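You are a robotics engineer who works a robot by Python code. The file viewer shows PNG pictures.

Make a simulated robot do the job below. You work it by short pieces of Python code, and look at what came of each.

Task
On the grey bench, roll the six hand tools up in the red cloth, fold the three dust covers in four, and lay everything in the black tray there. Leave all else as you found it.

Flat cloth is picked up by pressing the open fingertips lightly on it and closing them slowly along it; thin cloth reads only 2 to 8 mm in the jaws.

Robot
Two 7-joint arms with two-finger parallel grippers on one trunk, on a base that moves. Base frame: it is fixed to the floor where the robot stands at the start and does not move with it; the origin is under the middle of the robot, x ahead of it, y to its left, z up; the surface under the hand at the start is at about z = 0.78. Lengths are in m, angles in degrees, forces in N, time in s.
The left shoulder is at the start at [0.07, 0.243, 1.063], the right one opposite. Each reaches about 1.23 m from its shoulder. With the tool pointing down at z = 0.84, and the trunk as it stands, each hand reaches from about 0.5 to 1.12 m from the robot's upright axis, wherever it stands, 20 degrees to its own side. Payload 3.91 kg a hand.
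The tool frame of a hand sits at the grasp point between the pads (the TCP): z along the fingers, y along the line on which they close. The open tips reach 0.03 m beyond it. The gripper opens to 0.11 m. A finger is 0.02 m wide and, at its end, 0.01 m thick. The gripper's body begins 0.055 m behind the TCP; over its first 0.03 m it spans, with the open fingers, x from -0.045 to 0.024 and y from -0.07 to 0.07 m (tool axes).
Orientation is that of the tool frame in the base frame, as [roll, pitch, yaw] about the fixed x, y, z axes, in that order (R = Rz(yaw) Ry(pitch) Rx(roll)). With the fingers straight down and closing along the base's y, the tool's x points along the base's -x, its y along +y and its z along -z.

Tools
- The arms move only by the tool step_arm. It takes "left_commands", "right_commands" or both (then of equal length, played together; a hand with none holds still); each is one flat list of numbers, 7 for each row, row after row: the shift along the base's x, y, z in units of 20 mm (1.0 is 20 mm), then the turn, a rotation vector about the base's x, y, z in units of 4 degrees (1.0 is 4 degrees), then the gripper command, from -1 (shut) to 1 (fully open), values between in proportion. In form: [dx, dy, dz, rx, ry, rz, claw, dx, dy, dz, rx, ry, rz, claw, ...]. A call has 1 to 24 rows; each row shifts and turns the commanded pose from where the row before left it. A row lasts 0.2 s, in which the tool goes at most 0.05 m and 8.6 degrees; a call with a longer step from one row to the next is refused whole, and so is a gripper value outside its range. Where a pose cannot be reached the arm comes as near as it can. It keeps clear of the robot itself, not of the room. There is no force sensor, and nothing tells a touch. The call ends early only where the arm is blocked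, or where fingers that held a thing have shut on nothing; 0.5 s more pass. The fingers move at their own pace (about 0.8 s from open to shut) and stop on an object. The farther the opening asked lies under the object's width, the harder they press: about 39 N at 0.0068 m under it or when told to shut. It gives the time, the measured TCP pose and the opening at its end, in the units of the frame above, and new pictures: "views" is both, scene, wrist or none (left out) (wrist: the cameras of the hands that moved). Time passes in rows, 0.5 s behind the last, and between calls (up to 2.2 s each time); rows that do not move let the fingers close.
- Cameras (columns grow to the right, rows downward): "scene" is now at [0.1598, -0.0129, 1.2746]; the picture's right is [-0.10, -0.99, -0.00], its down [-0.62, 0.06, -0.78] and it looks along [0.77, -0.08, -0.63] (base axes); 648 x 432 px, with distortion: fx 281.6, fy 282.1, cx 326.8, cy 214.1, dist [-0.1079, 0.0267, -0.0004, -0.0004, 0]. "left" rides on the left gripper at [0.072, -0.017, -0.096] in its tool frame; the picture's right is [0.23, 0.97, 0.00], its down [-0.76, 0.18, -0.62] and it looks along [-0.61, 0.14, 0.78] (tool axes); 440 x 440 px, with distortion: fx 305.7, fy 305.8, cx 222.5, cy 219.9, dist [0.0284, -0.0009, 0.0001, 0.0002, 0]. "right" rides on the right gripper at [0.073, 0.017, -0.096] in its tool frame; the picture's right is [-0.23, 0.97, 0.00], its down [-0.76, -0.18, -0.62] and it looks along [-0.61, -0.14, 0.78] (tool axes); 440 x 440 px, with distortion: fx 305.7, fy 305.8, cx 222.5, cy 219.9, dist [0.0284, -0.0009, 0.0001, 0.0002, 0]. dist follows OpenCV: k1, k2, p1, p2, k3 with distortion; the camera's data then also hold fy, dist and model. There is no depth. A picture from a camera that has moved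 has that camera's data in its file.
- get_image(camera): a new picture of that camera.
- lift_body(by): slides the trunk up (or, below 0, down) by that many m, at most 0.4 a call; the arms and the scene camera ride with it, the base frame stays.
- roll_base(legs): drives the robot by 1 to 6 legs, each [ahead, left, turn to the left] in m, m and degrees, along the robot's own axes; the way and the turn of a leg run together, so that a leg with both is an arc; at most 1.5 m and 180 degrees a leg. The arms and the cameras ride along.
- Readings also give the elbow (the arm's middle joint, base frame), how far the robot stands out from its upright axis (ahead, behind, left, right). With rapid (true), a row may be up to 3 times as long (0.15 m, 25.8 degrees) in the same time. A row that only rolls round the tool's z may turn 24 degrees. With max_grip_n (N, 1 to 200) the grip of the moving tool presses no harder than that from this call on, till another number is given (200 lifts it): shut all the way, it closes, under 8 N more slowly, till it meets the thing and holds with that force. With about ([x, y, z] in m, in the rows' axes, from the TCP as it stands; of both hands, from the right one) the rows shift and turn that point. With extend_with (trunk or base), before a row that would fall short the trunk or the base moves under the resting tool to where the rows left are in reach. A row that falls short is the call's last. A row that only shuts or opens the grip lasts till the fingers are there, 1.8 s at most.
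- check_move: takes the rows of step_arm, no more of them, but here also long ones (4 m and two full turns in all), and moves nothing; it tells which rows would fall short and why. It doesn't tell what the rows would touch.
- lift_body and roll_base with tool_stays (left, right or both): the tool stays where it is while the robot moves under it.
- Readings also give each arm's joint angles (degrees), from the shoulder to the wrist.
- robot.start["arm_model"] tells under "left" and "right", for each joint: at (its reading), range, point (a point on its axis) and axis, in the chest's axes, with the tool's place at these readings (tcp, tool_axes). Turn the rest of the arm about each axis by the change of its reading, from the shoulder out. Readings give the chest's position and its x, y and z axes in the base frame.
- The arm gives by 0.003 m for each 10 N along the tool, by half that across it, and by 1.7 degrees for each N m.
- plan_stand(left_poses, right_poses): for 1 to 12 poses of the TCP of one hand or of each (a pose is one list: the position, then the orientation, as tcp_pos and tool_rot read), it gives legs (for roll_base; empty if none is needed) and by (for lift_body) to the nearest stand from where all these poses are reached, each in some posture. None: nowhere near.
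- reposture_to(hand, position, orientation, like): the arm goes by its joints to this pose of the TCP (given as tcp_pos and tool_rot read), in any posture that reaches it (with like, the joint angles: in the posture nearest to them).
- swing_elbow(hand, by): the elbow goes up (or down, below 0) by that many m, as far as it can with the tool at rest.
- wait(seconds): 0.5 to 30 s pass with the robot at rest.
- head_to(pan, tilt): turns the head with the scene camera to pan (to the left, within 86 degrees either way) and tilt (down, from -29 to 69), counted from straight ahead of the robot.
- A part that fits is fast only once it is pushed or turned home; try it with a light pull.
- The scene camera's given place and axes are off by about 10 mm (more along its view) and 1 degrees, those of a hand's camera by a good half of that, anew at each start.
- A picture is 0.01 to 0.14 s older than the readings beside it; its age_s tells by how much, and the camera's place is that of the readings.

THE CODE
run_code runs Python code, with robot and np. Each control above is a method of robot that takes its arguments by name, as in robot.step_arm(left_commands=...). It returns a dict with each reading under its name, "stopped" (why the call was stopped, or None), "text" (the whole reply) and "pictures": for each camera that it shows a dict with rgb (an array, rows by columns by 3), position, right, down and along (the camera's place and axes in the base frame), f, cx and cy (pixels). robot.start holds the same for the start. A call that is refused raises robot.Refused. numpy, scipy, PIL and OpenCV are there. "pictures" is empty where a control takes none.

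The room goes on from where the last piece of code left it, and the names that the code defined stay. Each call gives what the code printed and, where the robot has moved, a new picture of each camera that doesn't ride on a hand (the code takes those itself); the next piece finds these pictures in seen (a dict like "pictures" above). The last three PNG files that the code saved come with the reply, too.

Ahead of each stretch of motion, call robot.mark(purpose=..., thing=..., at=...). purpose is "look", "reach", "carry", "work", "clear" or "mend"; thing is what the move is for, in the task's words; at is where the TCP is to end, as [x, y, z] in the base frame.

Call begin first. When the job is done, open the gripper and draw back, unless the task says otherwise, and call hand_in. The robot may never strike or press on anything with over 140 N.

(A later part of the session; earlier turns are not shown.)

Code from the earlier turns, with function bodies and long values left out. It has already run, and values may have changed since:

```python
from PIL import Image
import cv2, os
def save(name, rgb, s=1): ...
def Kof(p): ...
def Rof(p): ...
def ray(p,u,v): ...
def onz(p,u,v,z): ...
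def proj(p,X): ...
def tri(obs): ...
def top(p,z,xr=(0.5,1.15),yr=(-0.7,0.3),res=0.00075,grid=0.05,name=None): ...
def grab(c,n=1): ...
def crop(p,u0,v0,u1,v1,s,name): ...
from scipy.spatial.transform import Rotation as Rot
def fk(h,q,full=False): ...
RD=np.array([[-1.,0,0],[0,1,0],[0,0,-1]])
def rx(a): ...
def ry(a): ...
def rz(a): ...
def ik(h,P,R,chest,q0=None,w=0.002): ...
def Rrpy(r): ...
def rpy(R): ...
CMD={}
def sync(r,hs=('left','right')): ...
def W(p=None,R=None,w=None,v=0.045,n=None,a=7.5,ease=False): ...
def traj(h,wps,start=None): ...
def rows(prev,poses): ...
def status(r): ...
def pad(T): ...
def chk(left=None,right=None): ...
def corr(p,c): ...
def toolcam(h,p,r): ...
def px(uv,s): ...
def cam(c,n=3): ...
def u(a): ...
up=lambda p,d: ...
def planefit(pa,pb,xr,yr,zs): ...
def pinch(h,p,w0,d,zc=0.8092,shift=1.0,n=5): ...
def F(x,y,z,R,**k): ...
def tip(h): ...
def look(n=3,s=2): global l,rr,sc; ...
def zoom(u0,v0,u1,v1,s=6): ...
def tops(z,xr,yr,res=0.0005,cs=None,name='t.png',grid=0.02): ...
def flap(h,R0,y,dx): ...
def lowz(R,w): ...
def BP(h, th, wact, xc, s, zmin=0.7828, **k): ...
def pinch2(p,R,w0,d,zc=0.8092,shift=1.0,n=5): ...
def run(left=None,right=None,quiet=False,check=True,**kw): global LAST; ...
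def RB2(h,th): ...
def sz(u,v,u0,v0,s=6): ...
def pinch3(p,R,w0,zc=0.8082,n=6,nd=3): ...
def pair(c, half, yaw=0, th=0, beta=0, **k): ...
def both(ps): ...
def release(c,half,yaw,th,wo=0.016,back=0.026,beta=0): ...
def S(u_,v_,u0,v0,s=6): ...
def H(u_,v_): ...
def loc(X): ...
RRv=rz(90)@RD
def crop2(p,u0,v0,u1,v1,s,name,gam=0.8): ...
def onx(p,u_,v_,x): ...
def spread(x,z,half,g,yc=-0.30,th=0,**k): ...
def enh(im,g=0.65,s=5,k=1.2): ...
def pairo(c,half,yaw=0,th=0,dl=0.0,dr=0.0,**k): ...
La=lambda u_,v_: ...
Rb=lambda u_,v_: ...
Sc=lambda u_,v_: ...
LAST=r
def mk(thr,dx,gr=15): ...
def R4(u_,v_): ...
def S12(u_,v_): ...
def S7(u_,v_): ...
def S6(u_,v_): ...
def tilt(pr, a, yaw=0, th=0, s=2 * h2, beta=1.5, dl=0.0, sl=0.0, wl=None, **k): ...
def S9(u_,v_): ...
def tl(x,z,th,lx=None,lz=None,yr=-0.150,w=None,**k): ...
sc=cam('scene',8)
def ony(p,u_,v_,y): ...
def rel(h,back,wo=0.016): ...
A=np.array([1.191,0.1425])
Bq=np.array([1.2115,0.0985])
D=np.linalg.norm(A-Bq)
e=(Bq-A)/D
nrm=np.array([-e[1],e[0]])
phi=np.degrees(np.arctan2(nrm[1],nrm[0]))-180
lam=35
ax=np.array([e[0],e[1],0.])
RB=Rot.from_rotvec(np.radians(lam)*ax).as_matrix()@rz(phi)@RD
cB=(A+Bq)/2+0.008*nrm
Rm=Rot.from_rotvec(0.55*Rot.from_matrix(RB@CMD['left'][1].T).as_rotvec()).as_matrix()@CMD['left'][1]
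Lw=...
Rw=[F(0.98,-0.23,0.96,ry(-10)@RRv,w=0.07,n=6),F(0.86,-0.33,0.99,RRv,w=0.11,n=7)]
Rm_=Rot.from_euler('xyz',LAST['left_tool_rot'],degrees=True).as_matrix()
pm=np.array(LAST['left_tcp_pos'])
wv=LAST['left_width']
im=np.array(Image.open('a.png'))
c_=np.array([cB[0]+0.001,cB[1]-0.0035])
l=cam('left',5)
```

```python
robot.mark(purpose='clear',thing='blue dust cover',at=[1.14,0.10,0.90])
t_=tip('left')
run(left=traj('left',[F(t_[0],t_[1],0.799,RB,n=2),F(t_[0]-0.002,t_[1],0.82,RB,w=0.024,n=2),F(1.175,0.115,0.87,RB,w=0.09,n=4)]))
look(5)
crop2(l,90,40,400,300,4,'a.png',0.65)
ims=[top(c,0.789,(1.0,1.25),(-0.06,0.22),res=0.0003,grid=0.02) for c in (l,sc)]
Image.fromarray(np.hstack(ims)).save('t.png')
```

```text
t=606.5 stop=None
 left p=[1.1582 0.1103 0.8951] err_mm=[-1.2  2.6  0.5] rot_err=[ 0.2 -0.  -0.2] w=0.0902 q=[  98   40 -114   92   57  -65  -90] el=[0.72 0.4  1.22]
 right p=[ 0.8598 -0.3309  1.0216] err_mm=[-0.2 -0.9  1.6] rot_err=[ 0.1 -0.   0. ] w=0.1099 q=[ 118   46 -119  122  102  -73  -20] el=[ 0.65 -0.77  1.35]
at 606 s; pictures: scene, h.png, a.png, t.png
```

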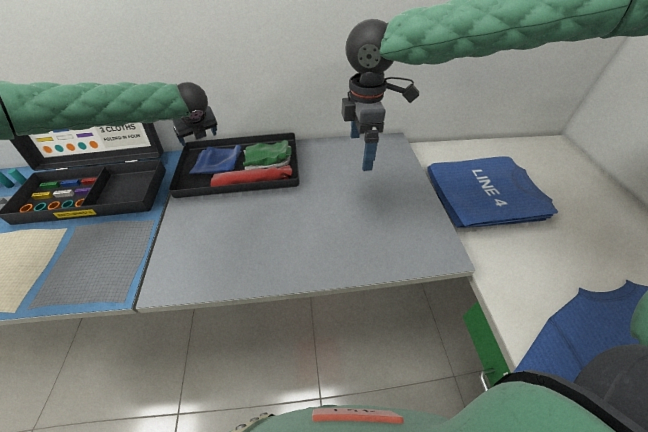

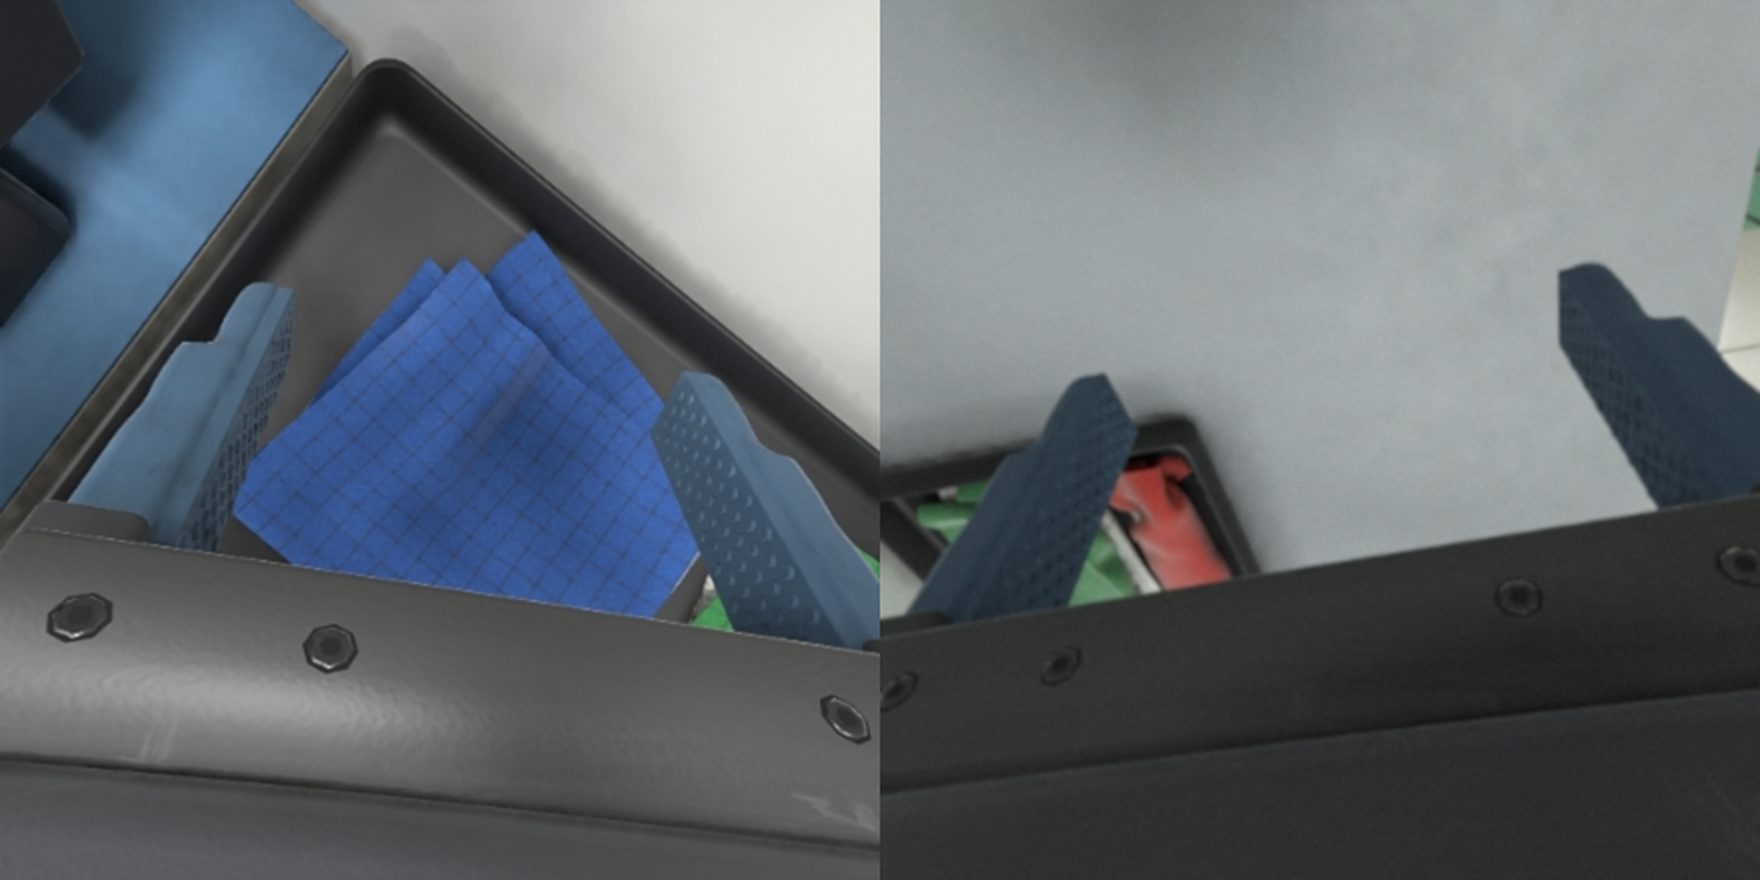

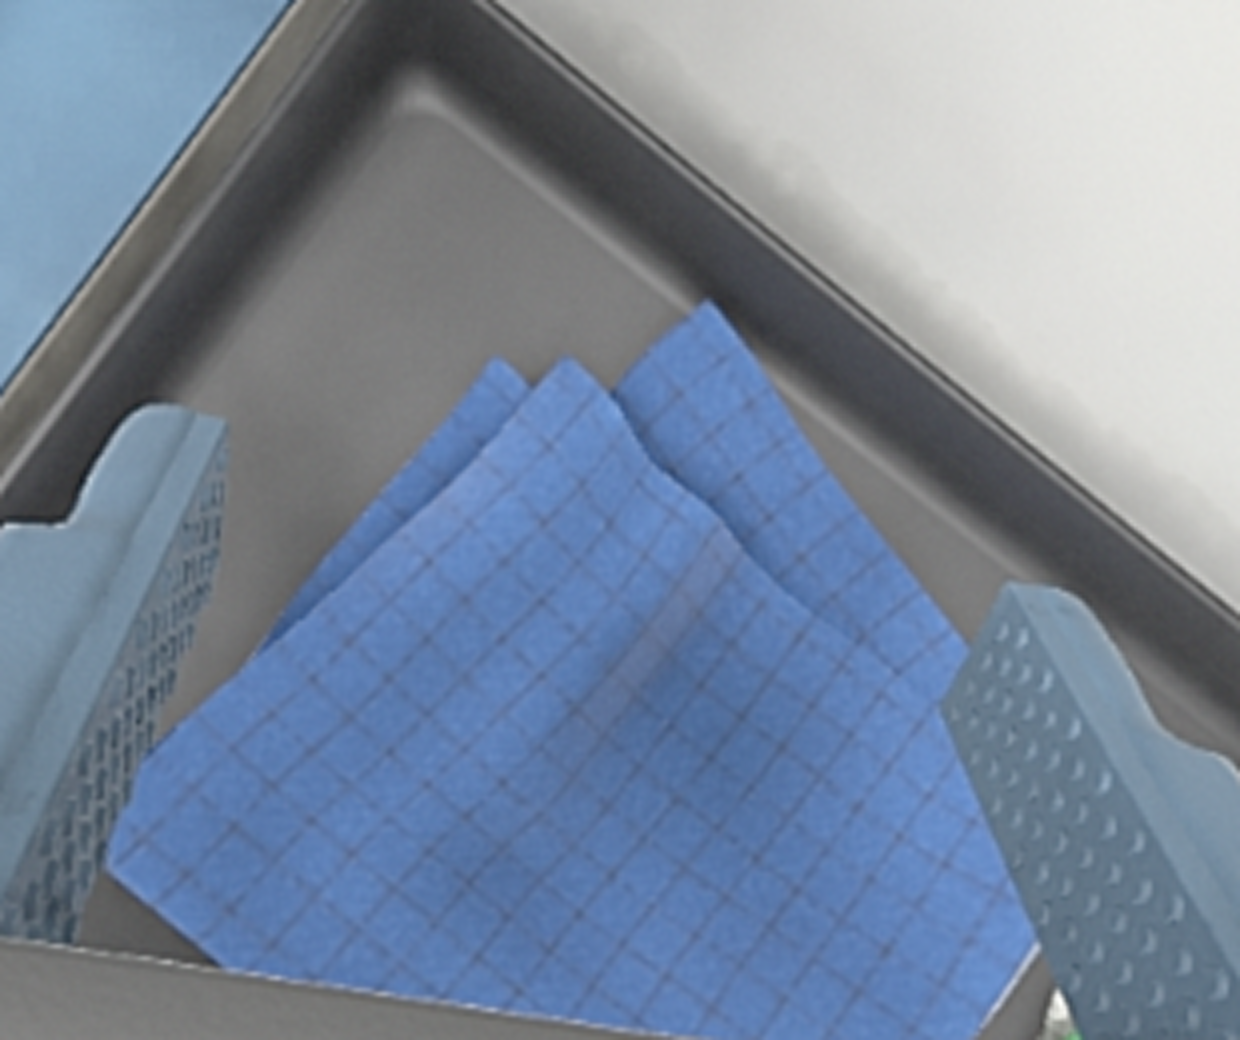

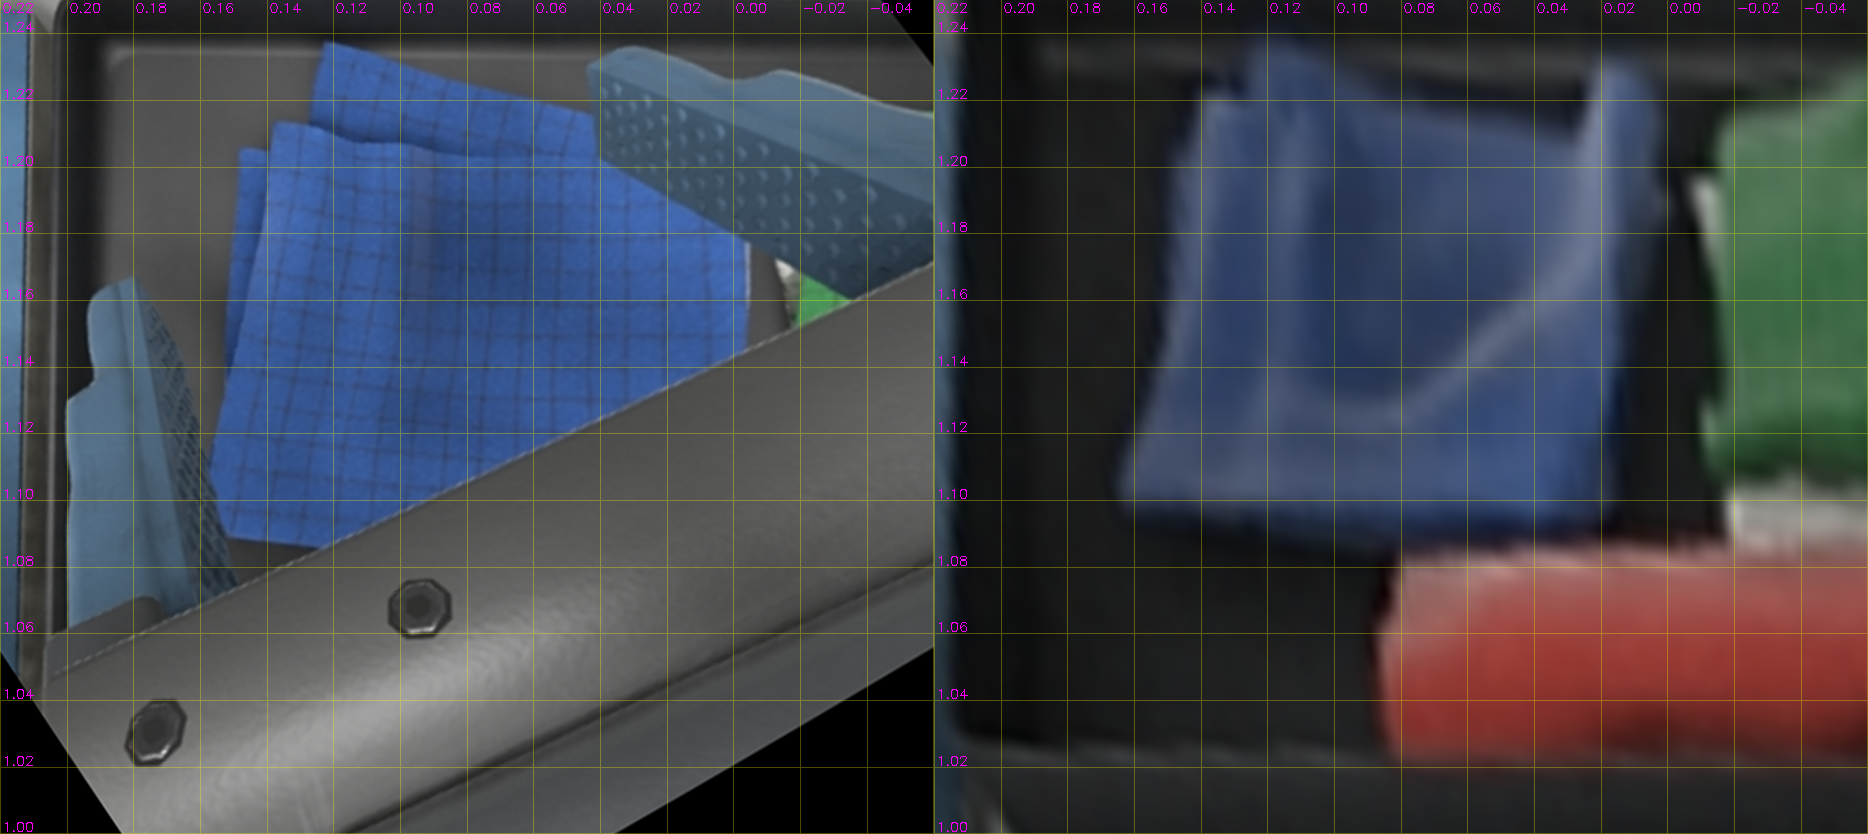

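```python
def twof(A,Bq,lam,z,**k):
    A=np.array(A);Bq=np.array(Bq);D=np.linalg.norm(A-Bq); e=(Bq-A)/D; nrm=np.array([-e[1],e[0]])
    phi=np.degrees(np.arctan2(nrm[1],nrm[0]))-180
    R_=Rot.from_rotvec(np.radians(lam)*np.array([e[0],e[1],0.])).as_matrix()@rz(phi)@RD
    c=(A+Bq)/2+0.01*np.cos(np.radians(lam))*nrm+np.array([0.0008,-0.0018])
    return F(c[0],c[1],z,R_,w=D-0.009,**k)
A0=np.array([1.199,0.1395]);B0=np.array([1.216,0.104]);A1=np.array([1.2135,0.137]);B1=np.array([1.206,0.114])
Lw=[twof(A0-0.003,B0-0.003,35,0.825,n=4),twof(A0,B0,35,0.80,n=2),twof(A0,B0,35,0.789,n=2),W(n=1)]
for s in np.linspace(0,1,9)[1:]:
    Lw.append(twof(A0+(A1-A0)*s,B0+(B1-B0)*s,35+3*s,0.789+0.0004*s,n=1))
Lw.append(W(n=2))
for wp in Lw[2:-1:3]+[Lw[-2]]:
    if wp['R'] is None: continue
    R_=wp['R']; p_=wp['p']
    pts=[p_+R_@np.array([x,y,z]) for x in (-0.045,0.024) for y in (-0.07,0.07) for z in (-0.055,-0.085)]+[p_+R_@np.array([0.107,y,-0.11]) for y in (-0.04,0.0)]
    pts=np.array(pts); print(np.round(pts.max(0),3),np.round(pts.min(0),3),np.round(p_-0.22*R_[:,2],3))
robot.mark(purpose='mend',thing='blue dust cover',at=[float(x) for x in Lw[-2]['p']])
run(left=traj('left',Lw))
l=cam('left',5)
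crop2(l,120,60,400,300,4,'a.png',0.65)
```

```text
[1.222 0.174 0.965] [1.093 0.016 0.833] [1.086 0.062 0.994]
[1.221 0.18  0.965] [1.096 0.024 0.832] [1.078 0.077 0.992]
[1.219 0.191 0.965] [1.109 0.047 0.83 ] [1.068 0.114 0.989]
[1.229 0.221 0.966] [1.095 0.065 0.829] [1.072 0.169 0.986]
[1.229 0.221 0.966] [1.095 0.065 0.829] [1.072 0.169 0.986]
t=611.1 stop=None
 left p=[1.1999 0.1301 0.8155] err_mm=[-0.6  3.1  2.5] rot_err=[-0.1 -0.4 -0.2] w=0.0135 q=[  93   42 -119   83   69  -30 -140] el=[0.7  0.42 1.19]
 right p=[ 0.8594 -0.3305  1.0216] err_mm=[-0.6 -0.5  1.6] rot_err=[ 0.1 -0.   0. ] w=0.1099 q=[ 118   46 -119  122  102  -73  -20] el=[ 0.65 -0.77  1.35]
at 611 s; pictures: scene, a.png
```

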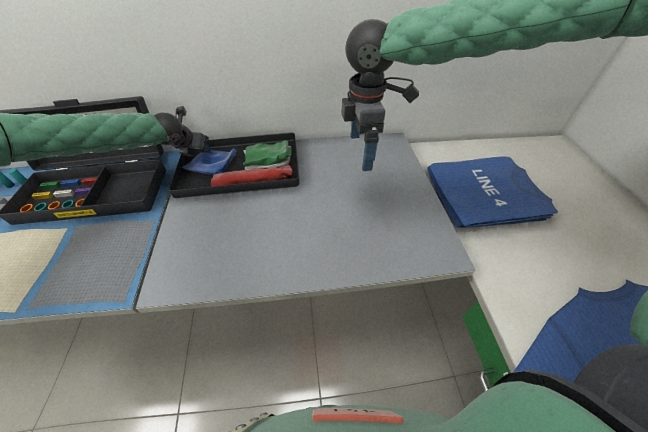

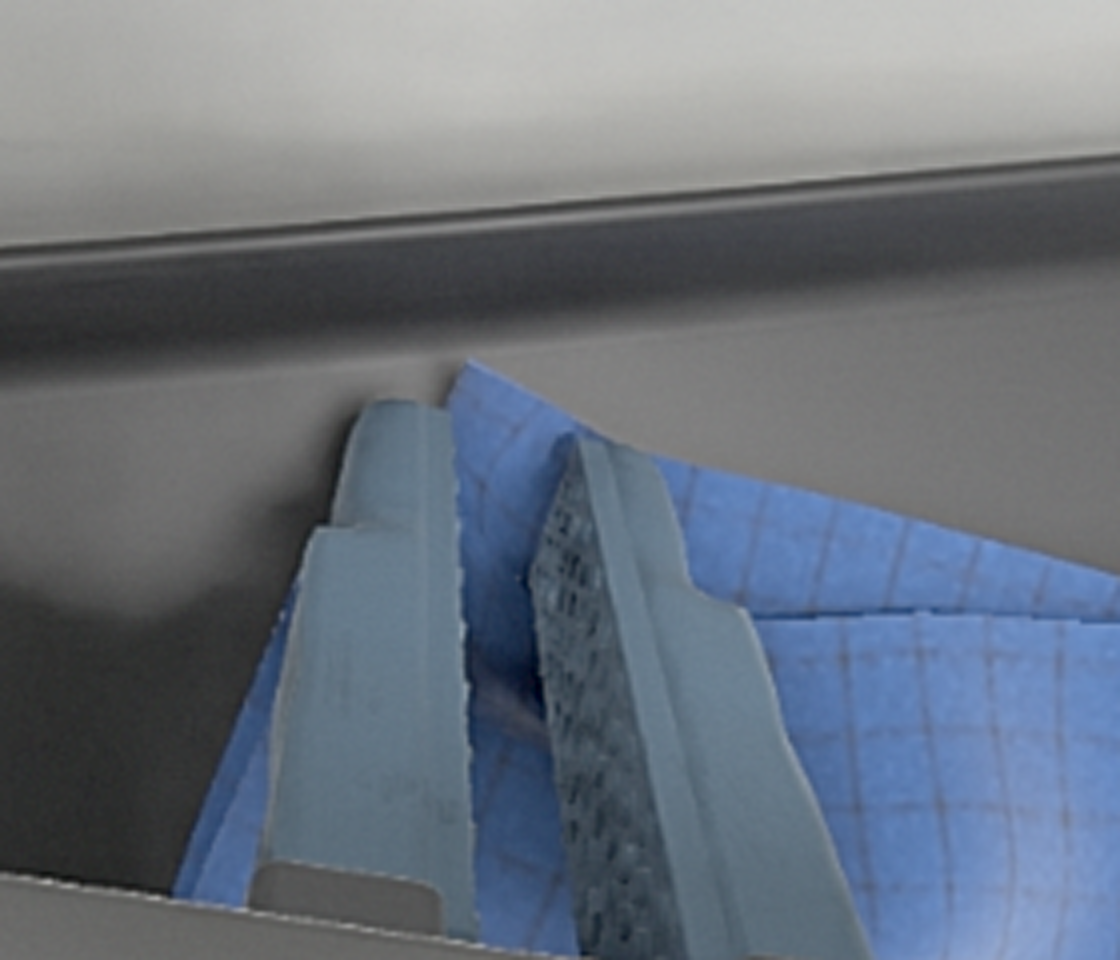

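```python
robot.mark(purpose='clear',thing='blue dust cover',at=[1.15,0.11,0.91])
t_=tip('left'); Rn=CMD['left'][1]
Rm=Rot.from_rotvec(0.6*Rot.from_matrix(RB@Rn.T).as_rotvec()).as_matrix()@Rn
run(left=traj('left',[F(t_[0]-0.001,t_[1],0.80,Rn,n=2),F(t_[0]-0.004,t_[1]-0.002,0.825,Rn,w=0.026,n=2),F(1.17,0.11,0.88,Rm,w=0.10,n=4)]))
look(5)
crop2(l,70,30,400,300,4,'a.png',0.65)
ims=[top(c,0.789,(1.0,1.25),(-0.06,0.22),res=0.0003,grid=0.02) for c in (l,sc)]
Image.fromarray(np.hstack(ims)).save('t.png')
```

```text
t=613.4 stop=None
 left p=[1.1508 0.1102 0.9044] err_mm=[-1.6  2.5  0.2] rot_err=[-0.1  0.1 -0.1] w=0.1002 q=[ 100   43 -118   95   58  -54 -104] el=[0.7  0.43 1.24]
 right p=[ 0.8598 -0.3305  1.0214] err_mm=[-0.2 -0.5  1.4] rot_err=[ 0.1 -0.   0. ] w=0.1099 q=[ 118   46 -119  122  102  -73  -20] el=[ 0.65 -0.77  1.35]
at 613 s; pictures: scene, h.png, a.png, t.png
```

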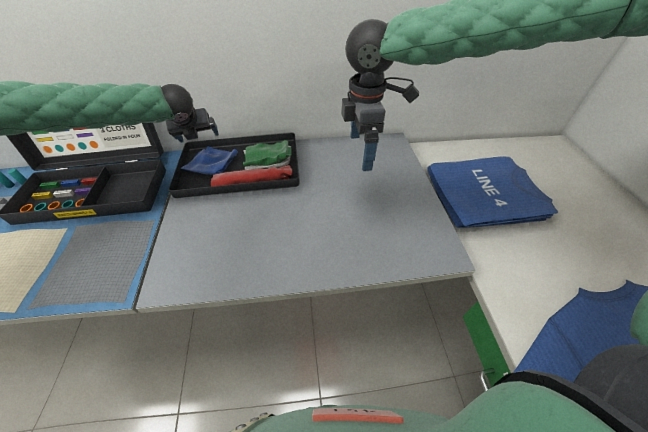

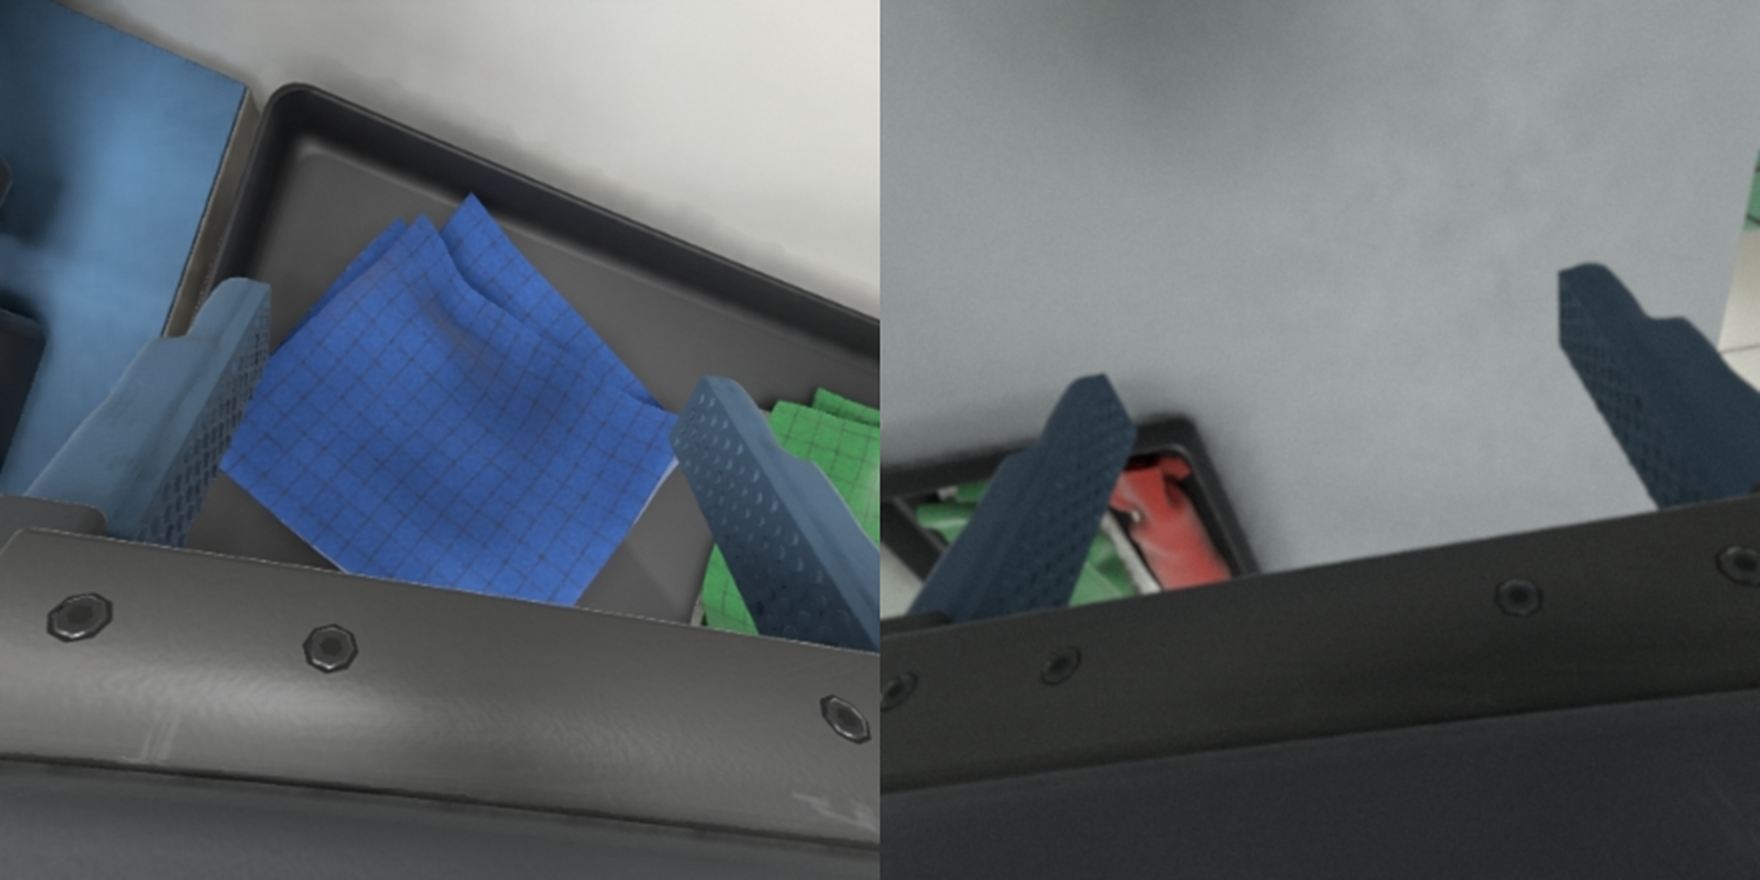

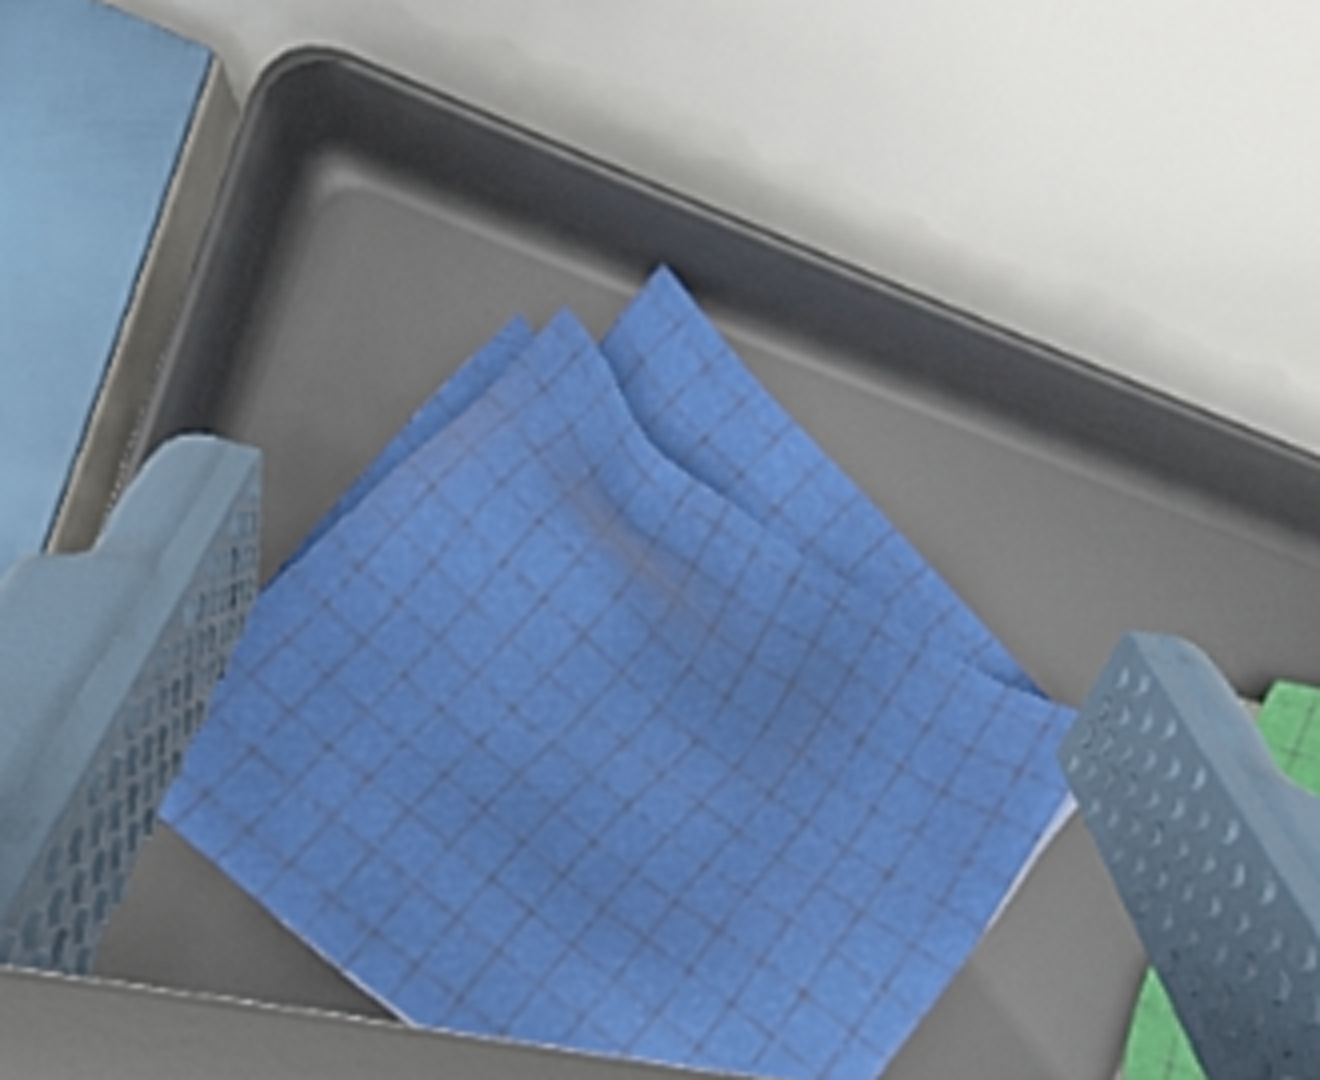

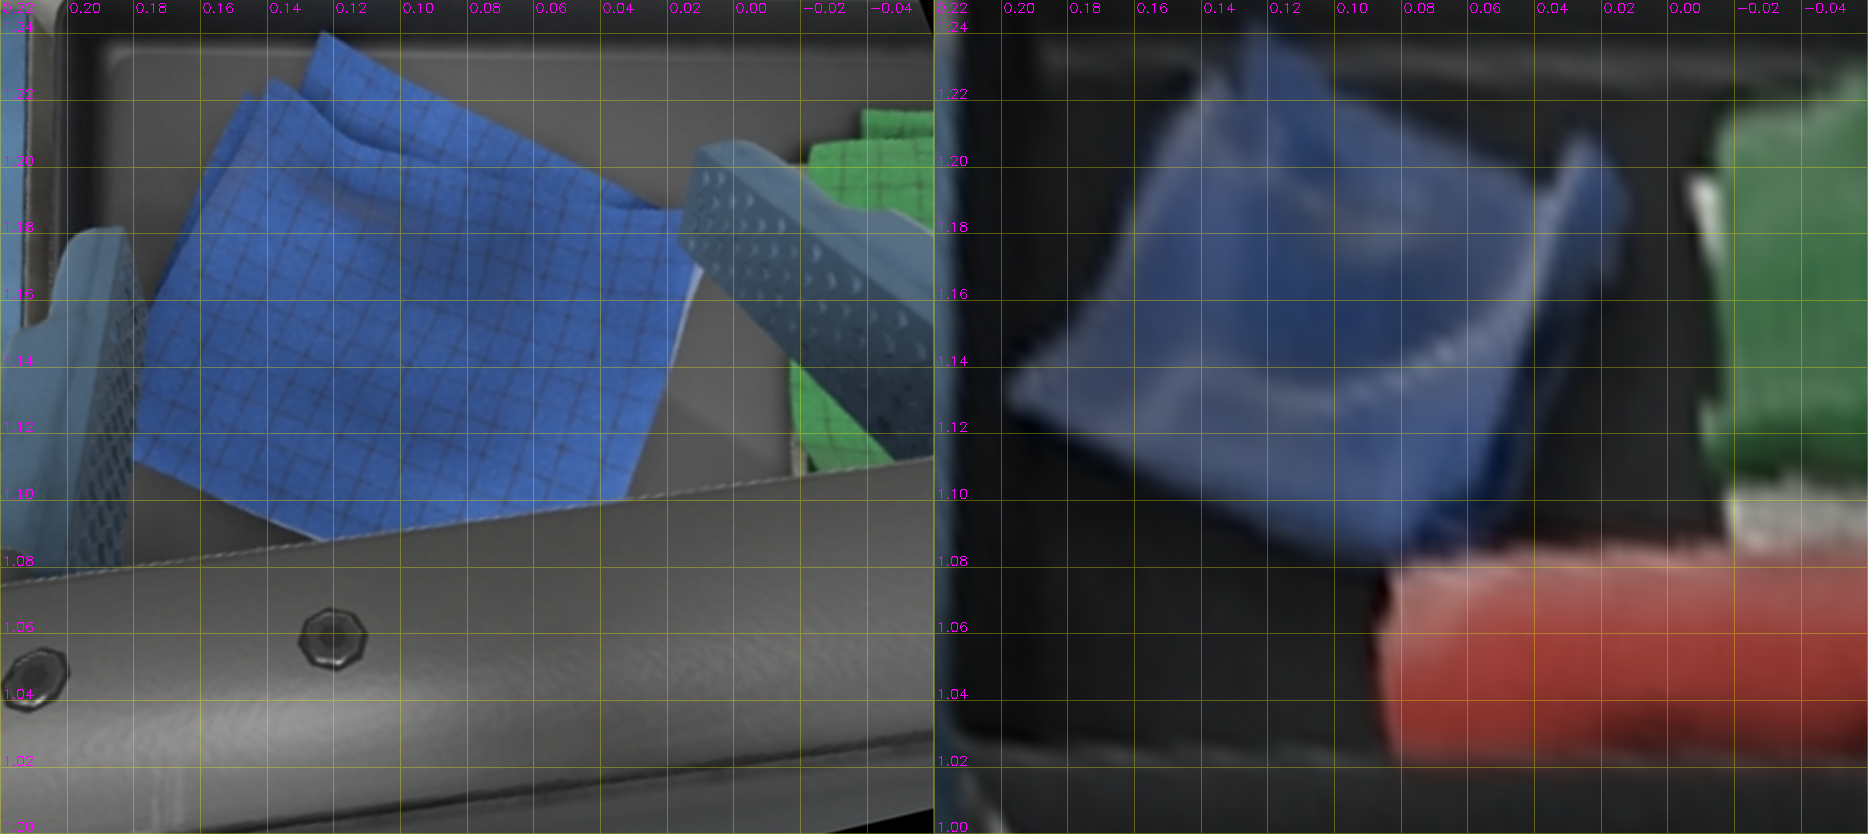

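```python
robot.mark(purpose='clear',thing='black tray',at=[0.90,0.10,1.03])
Rf=ry(-20)@rz(-75)@RD
Rn=CMD['left'][1]; Rm=Rot.from_rotvec(0.45*Rot.from_matrix(Rf@Rn.T).as_rotvec()).as_matrix()@Rn
run(left=traj('left',[F(1.08,0.10,0.96,Rm,w=0.11,n=6),F(0.91,0.10,1.0,Rf,w=0.11,n=8)]))
look(5)
Image.fromarray(sc['rgb']).resize((1296,864),Image.LANCZOS).save('s.png')
crop2(sc,160,120,310,210,8,'c.png',0.7)
print(list(robot.start['pictures'].keys()))
```

```text
t=616.7 stop=None
 left p=[0.899  0.1036 1.0277] err_mm=[-0.7  3.6 -0.5] rot_err=[ 0.1 -0.  -0.1] w=0.1083 q=[ 103   60 -102  126   76  -78   -8] el=[0.57 0.54 1.24]
 right p=[ 0.86   -0.33    1.0212] err_mm=[0.  0.  1.2] rot_err=[0.1 0.1 0. ] w=0.1099 q=[ 118   46 -119  122  102  -73  -20] el=[ 0.65 -0.77  1.35]
['scene', 'right', 'left']
at 617 s; pictures: scene, h.png, s.png, c.png
```

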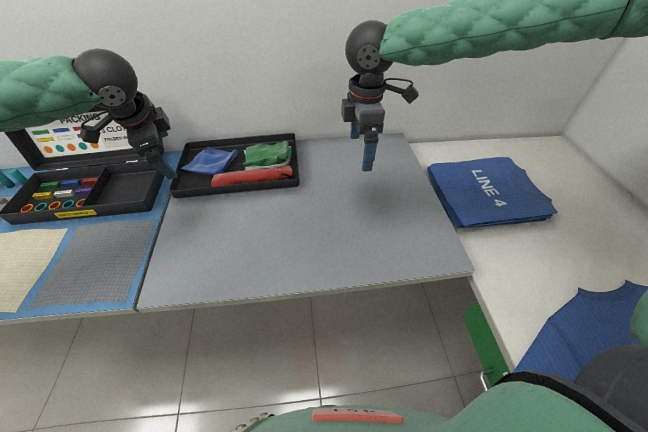

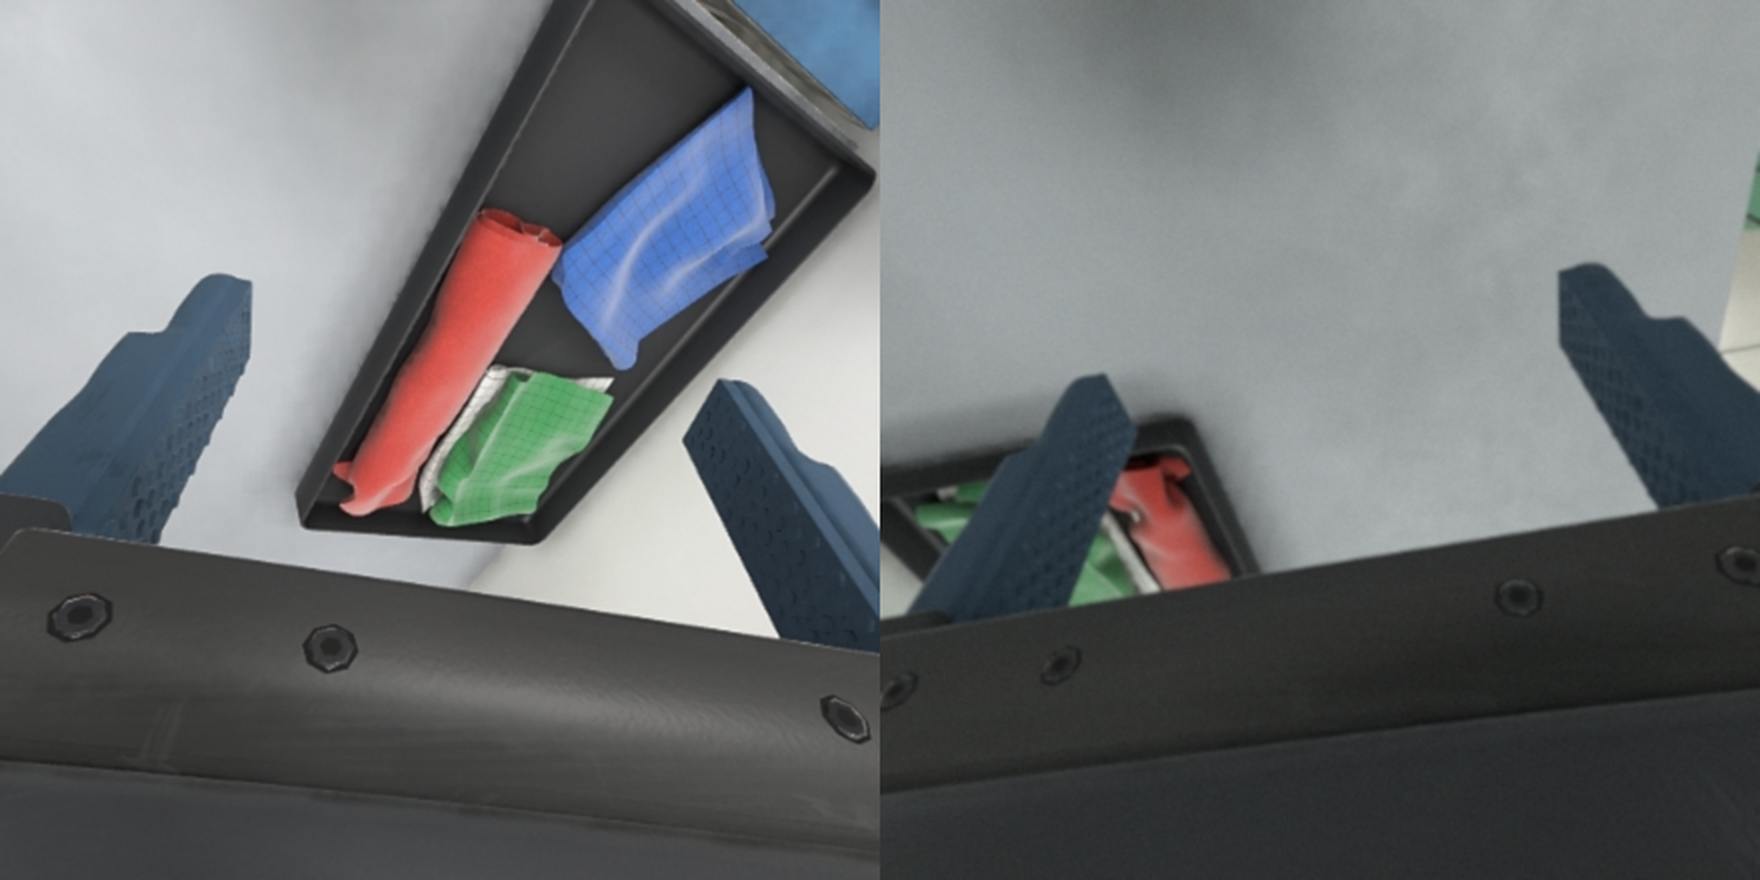

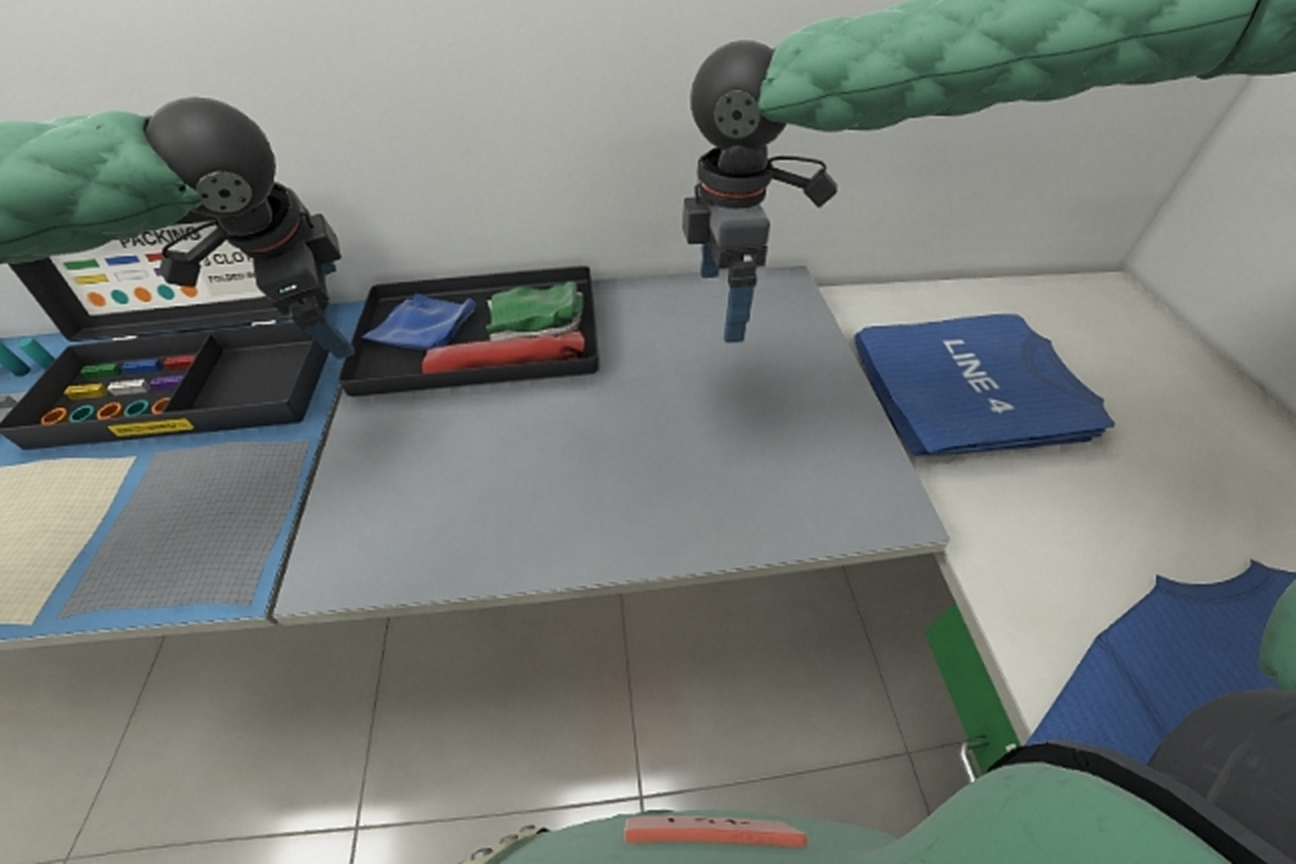

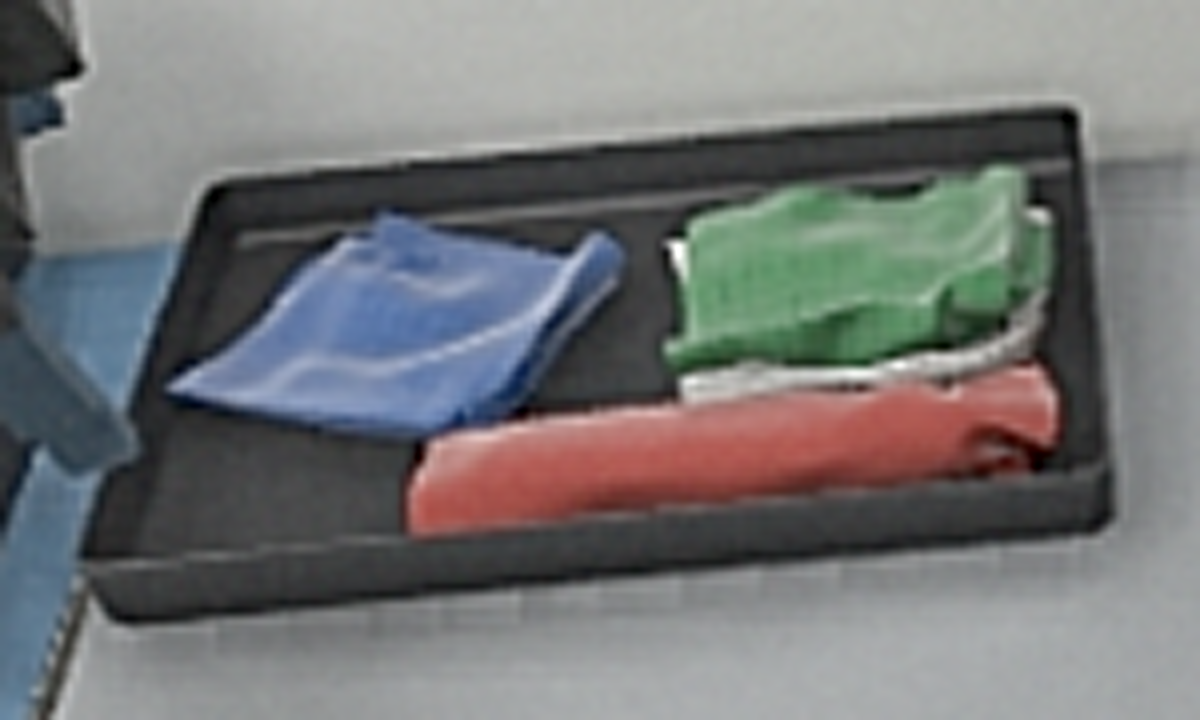

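```python
s0=robot.start['pictures']['scene']
try:
    a=top(s0,0.785,(0.55,1.35),(-1.0,0.8),res=0.0013,grid=0.1)
except Exception as ex:
    print('err',ex, s0.keys()); s0=dict(sc,**s0); a=top(s0,0.785,(0.55,1.35),(-1.0,0.8),res=0.0013,grid=0.1)
b=top(sc,0.785,(0.55,1.35),(-1.0,0.8),res=0.0013,grid=0.1)
Image.fromarray(np.vstack([a,b])).save('t.png')
Image.fromarray(np.asarray(s0['rgb']).astype(np.uint8)).resize((1296,864),Image.LANCZOS).save('s0.png')
```

```text
at 617 s; pictures: t.png, s0.png
```

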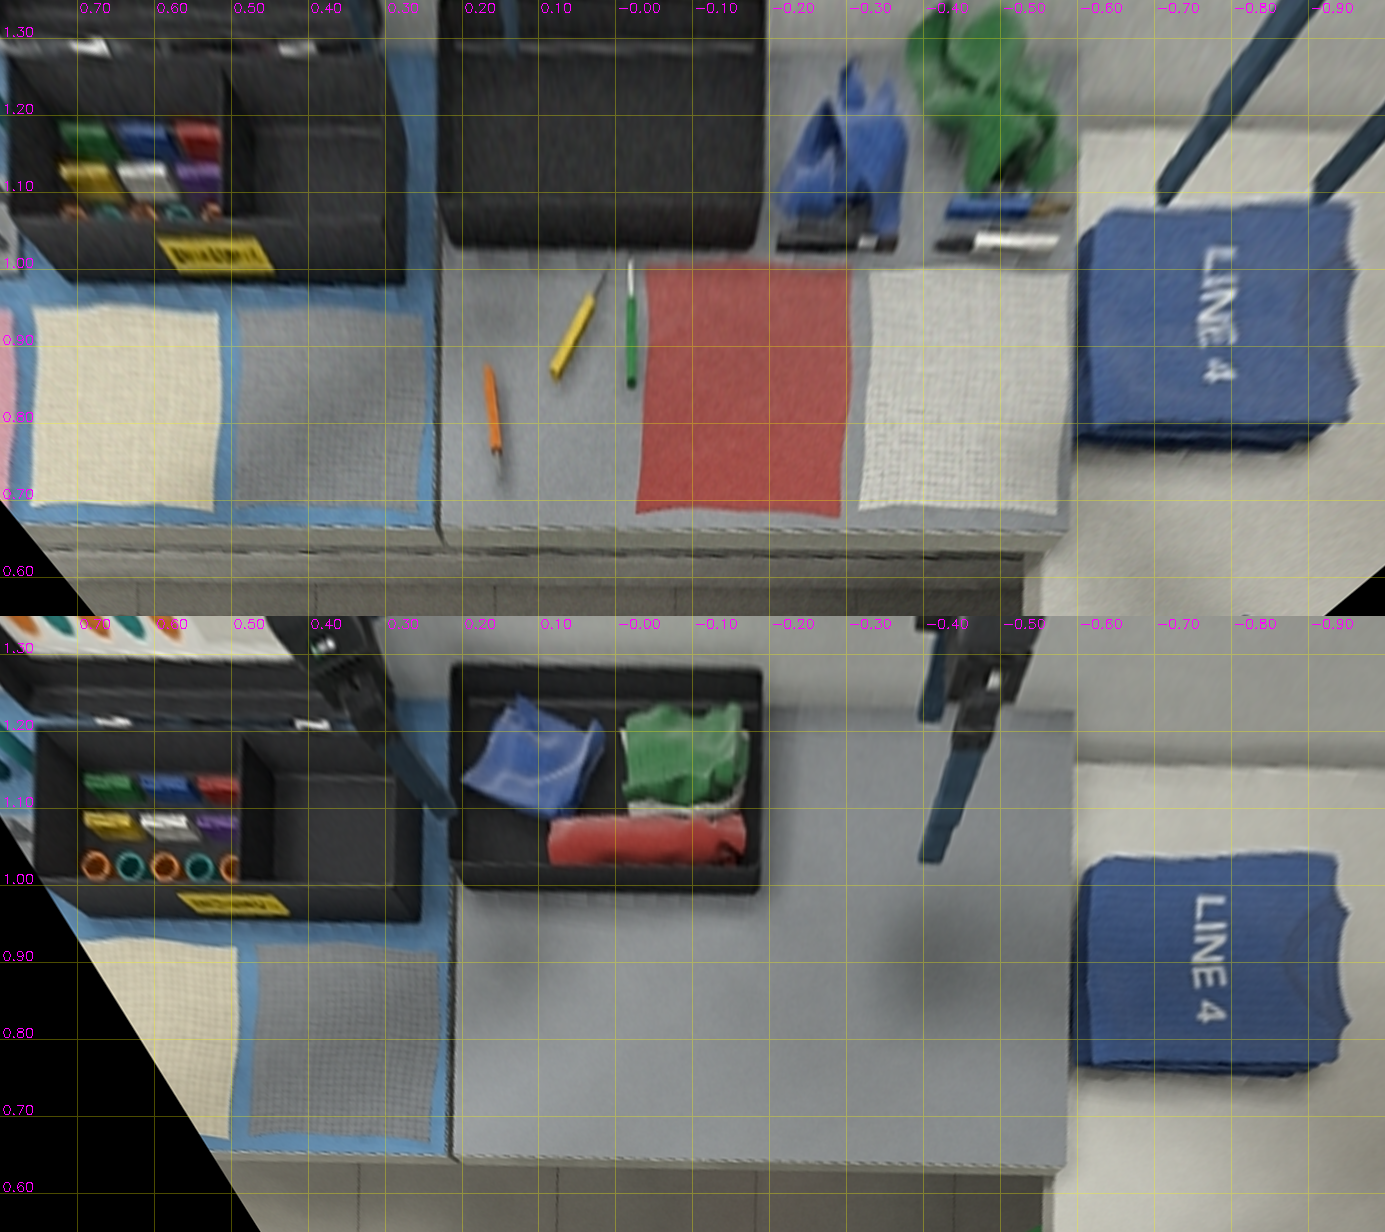

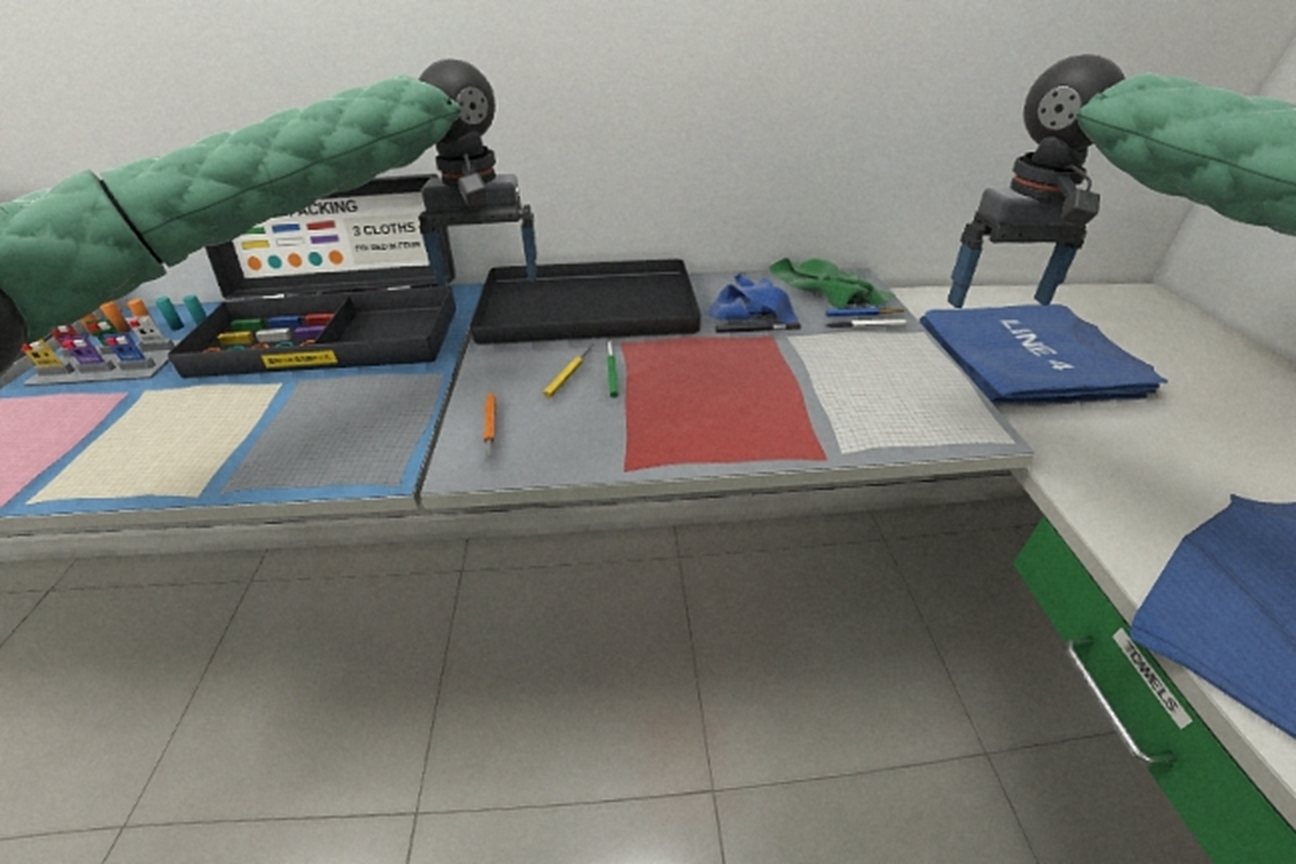

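Request:
hand_in()

```text
Handed in.
```

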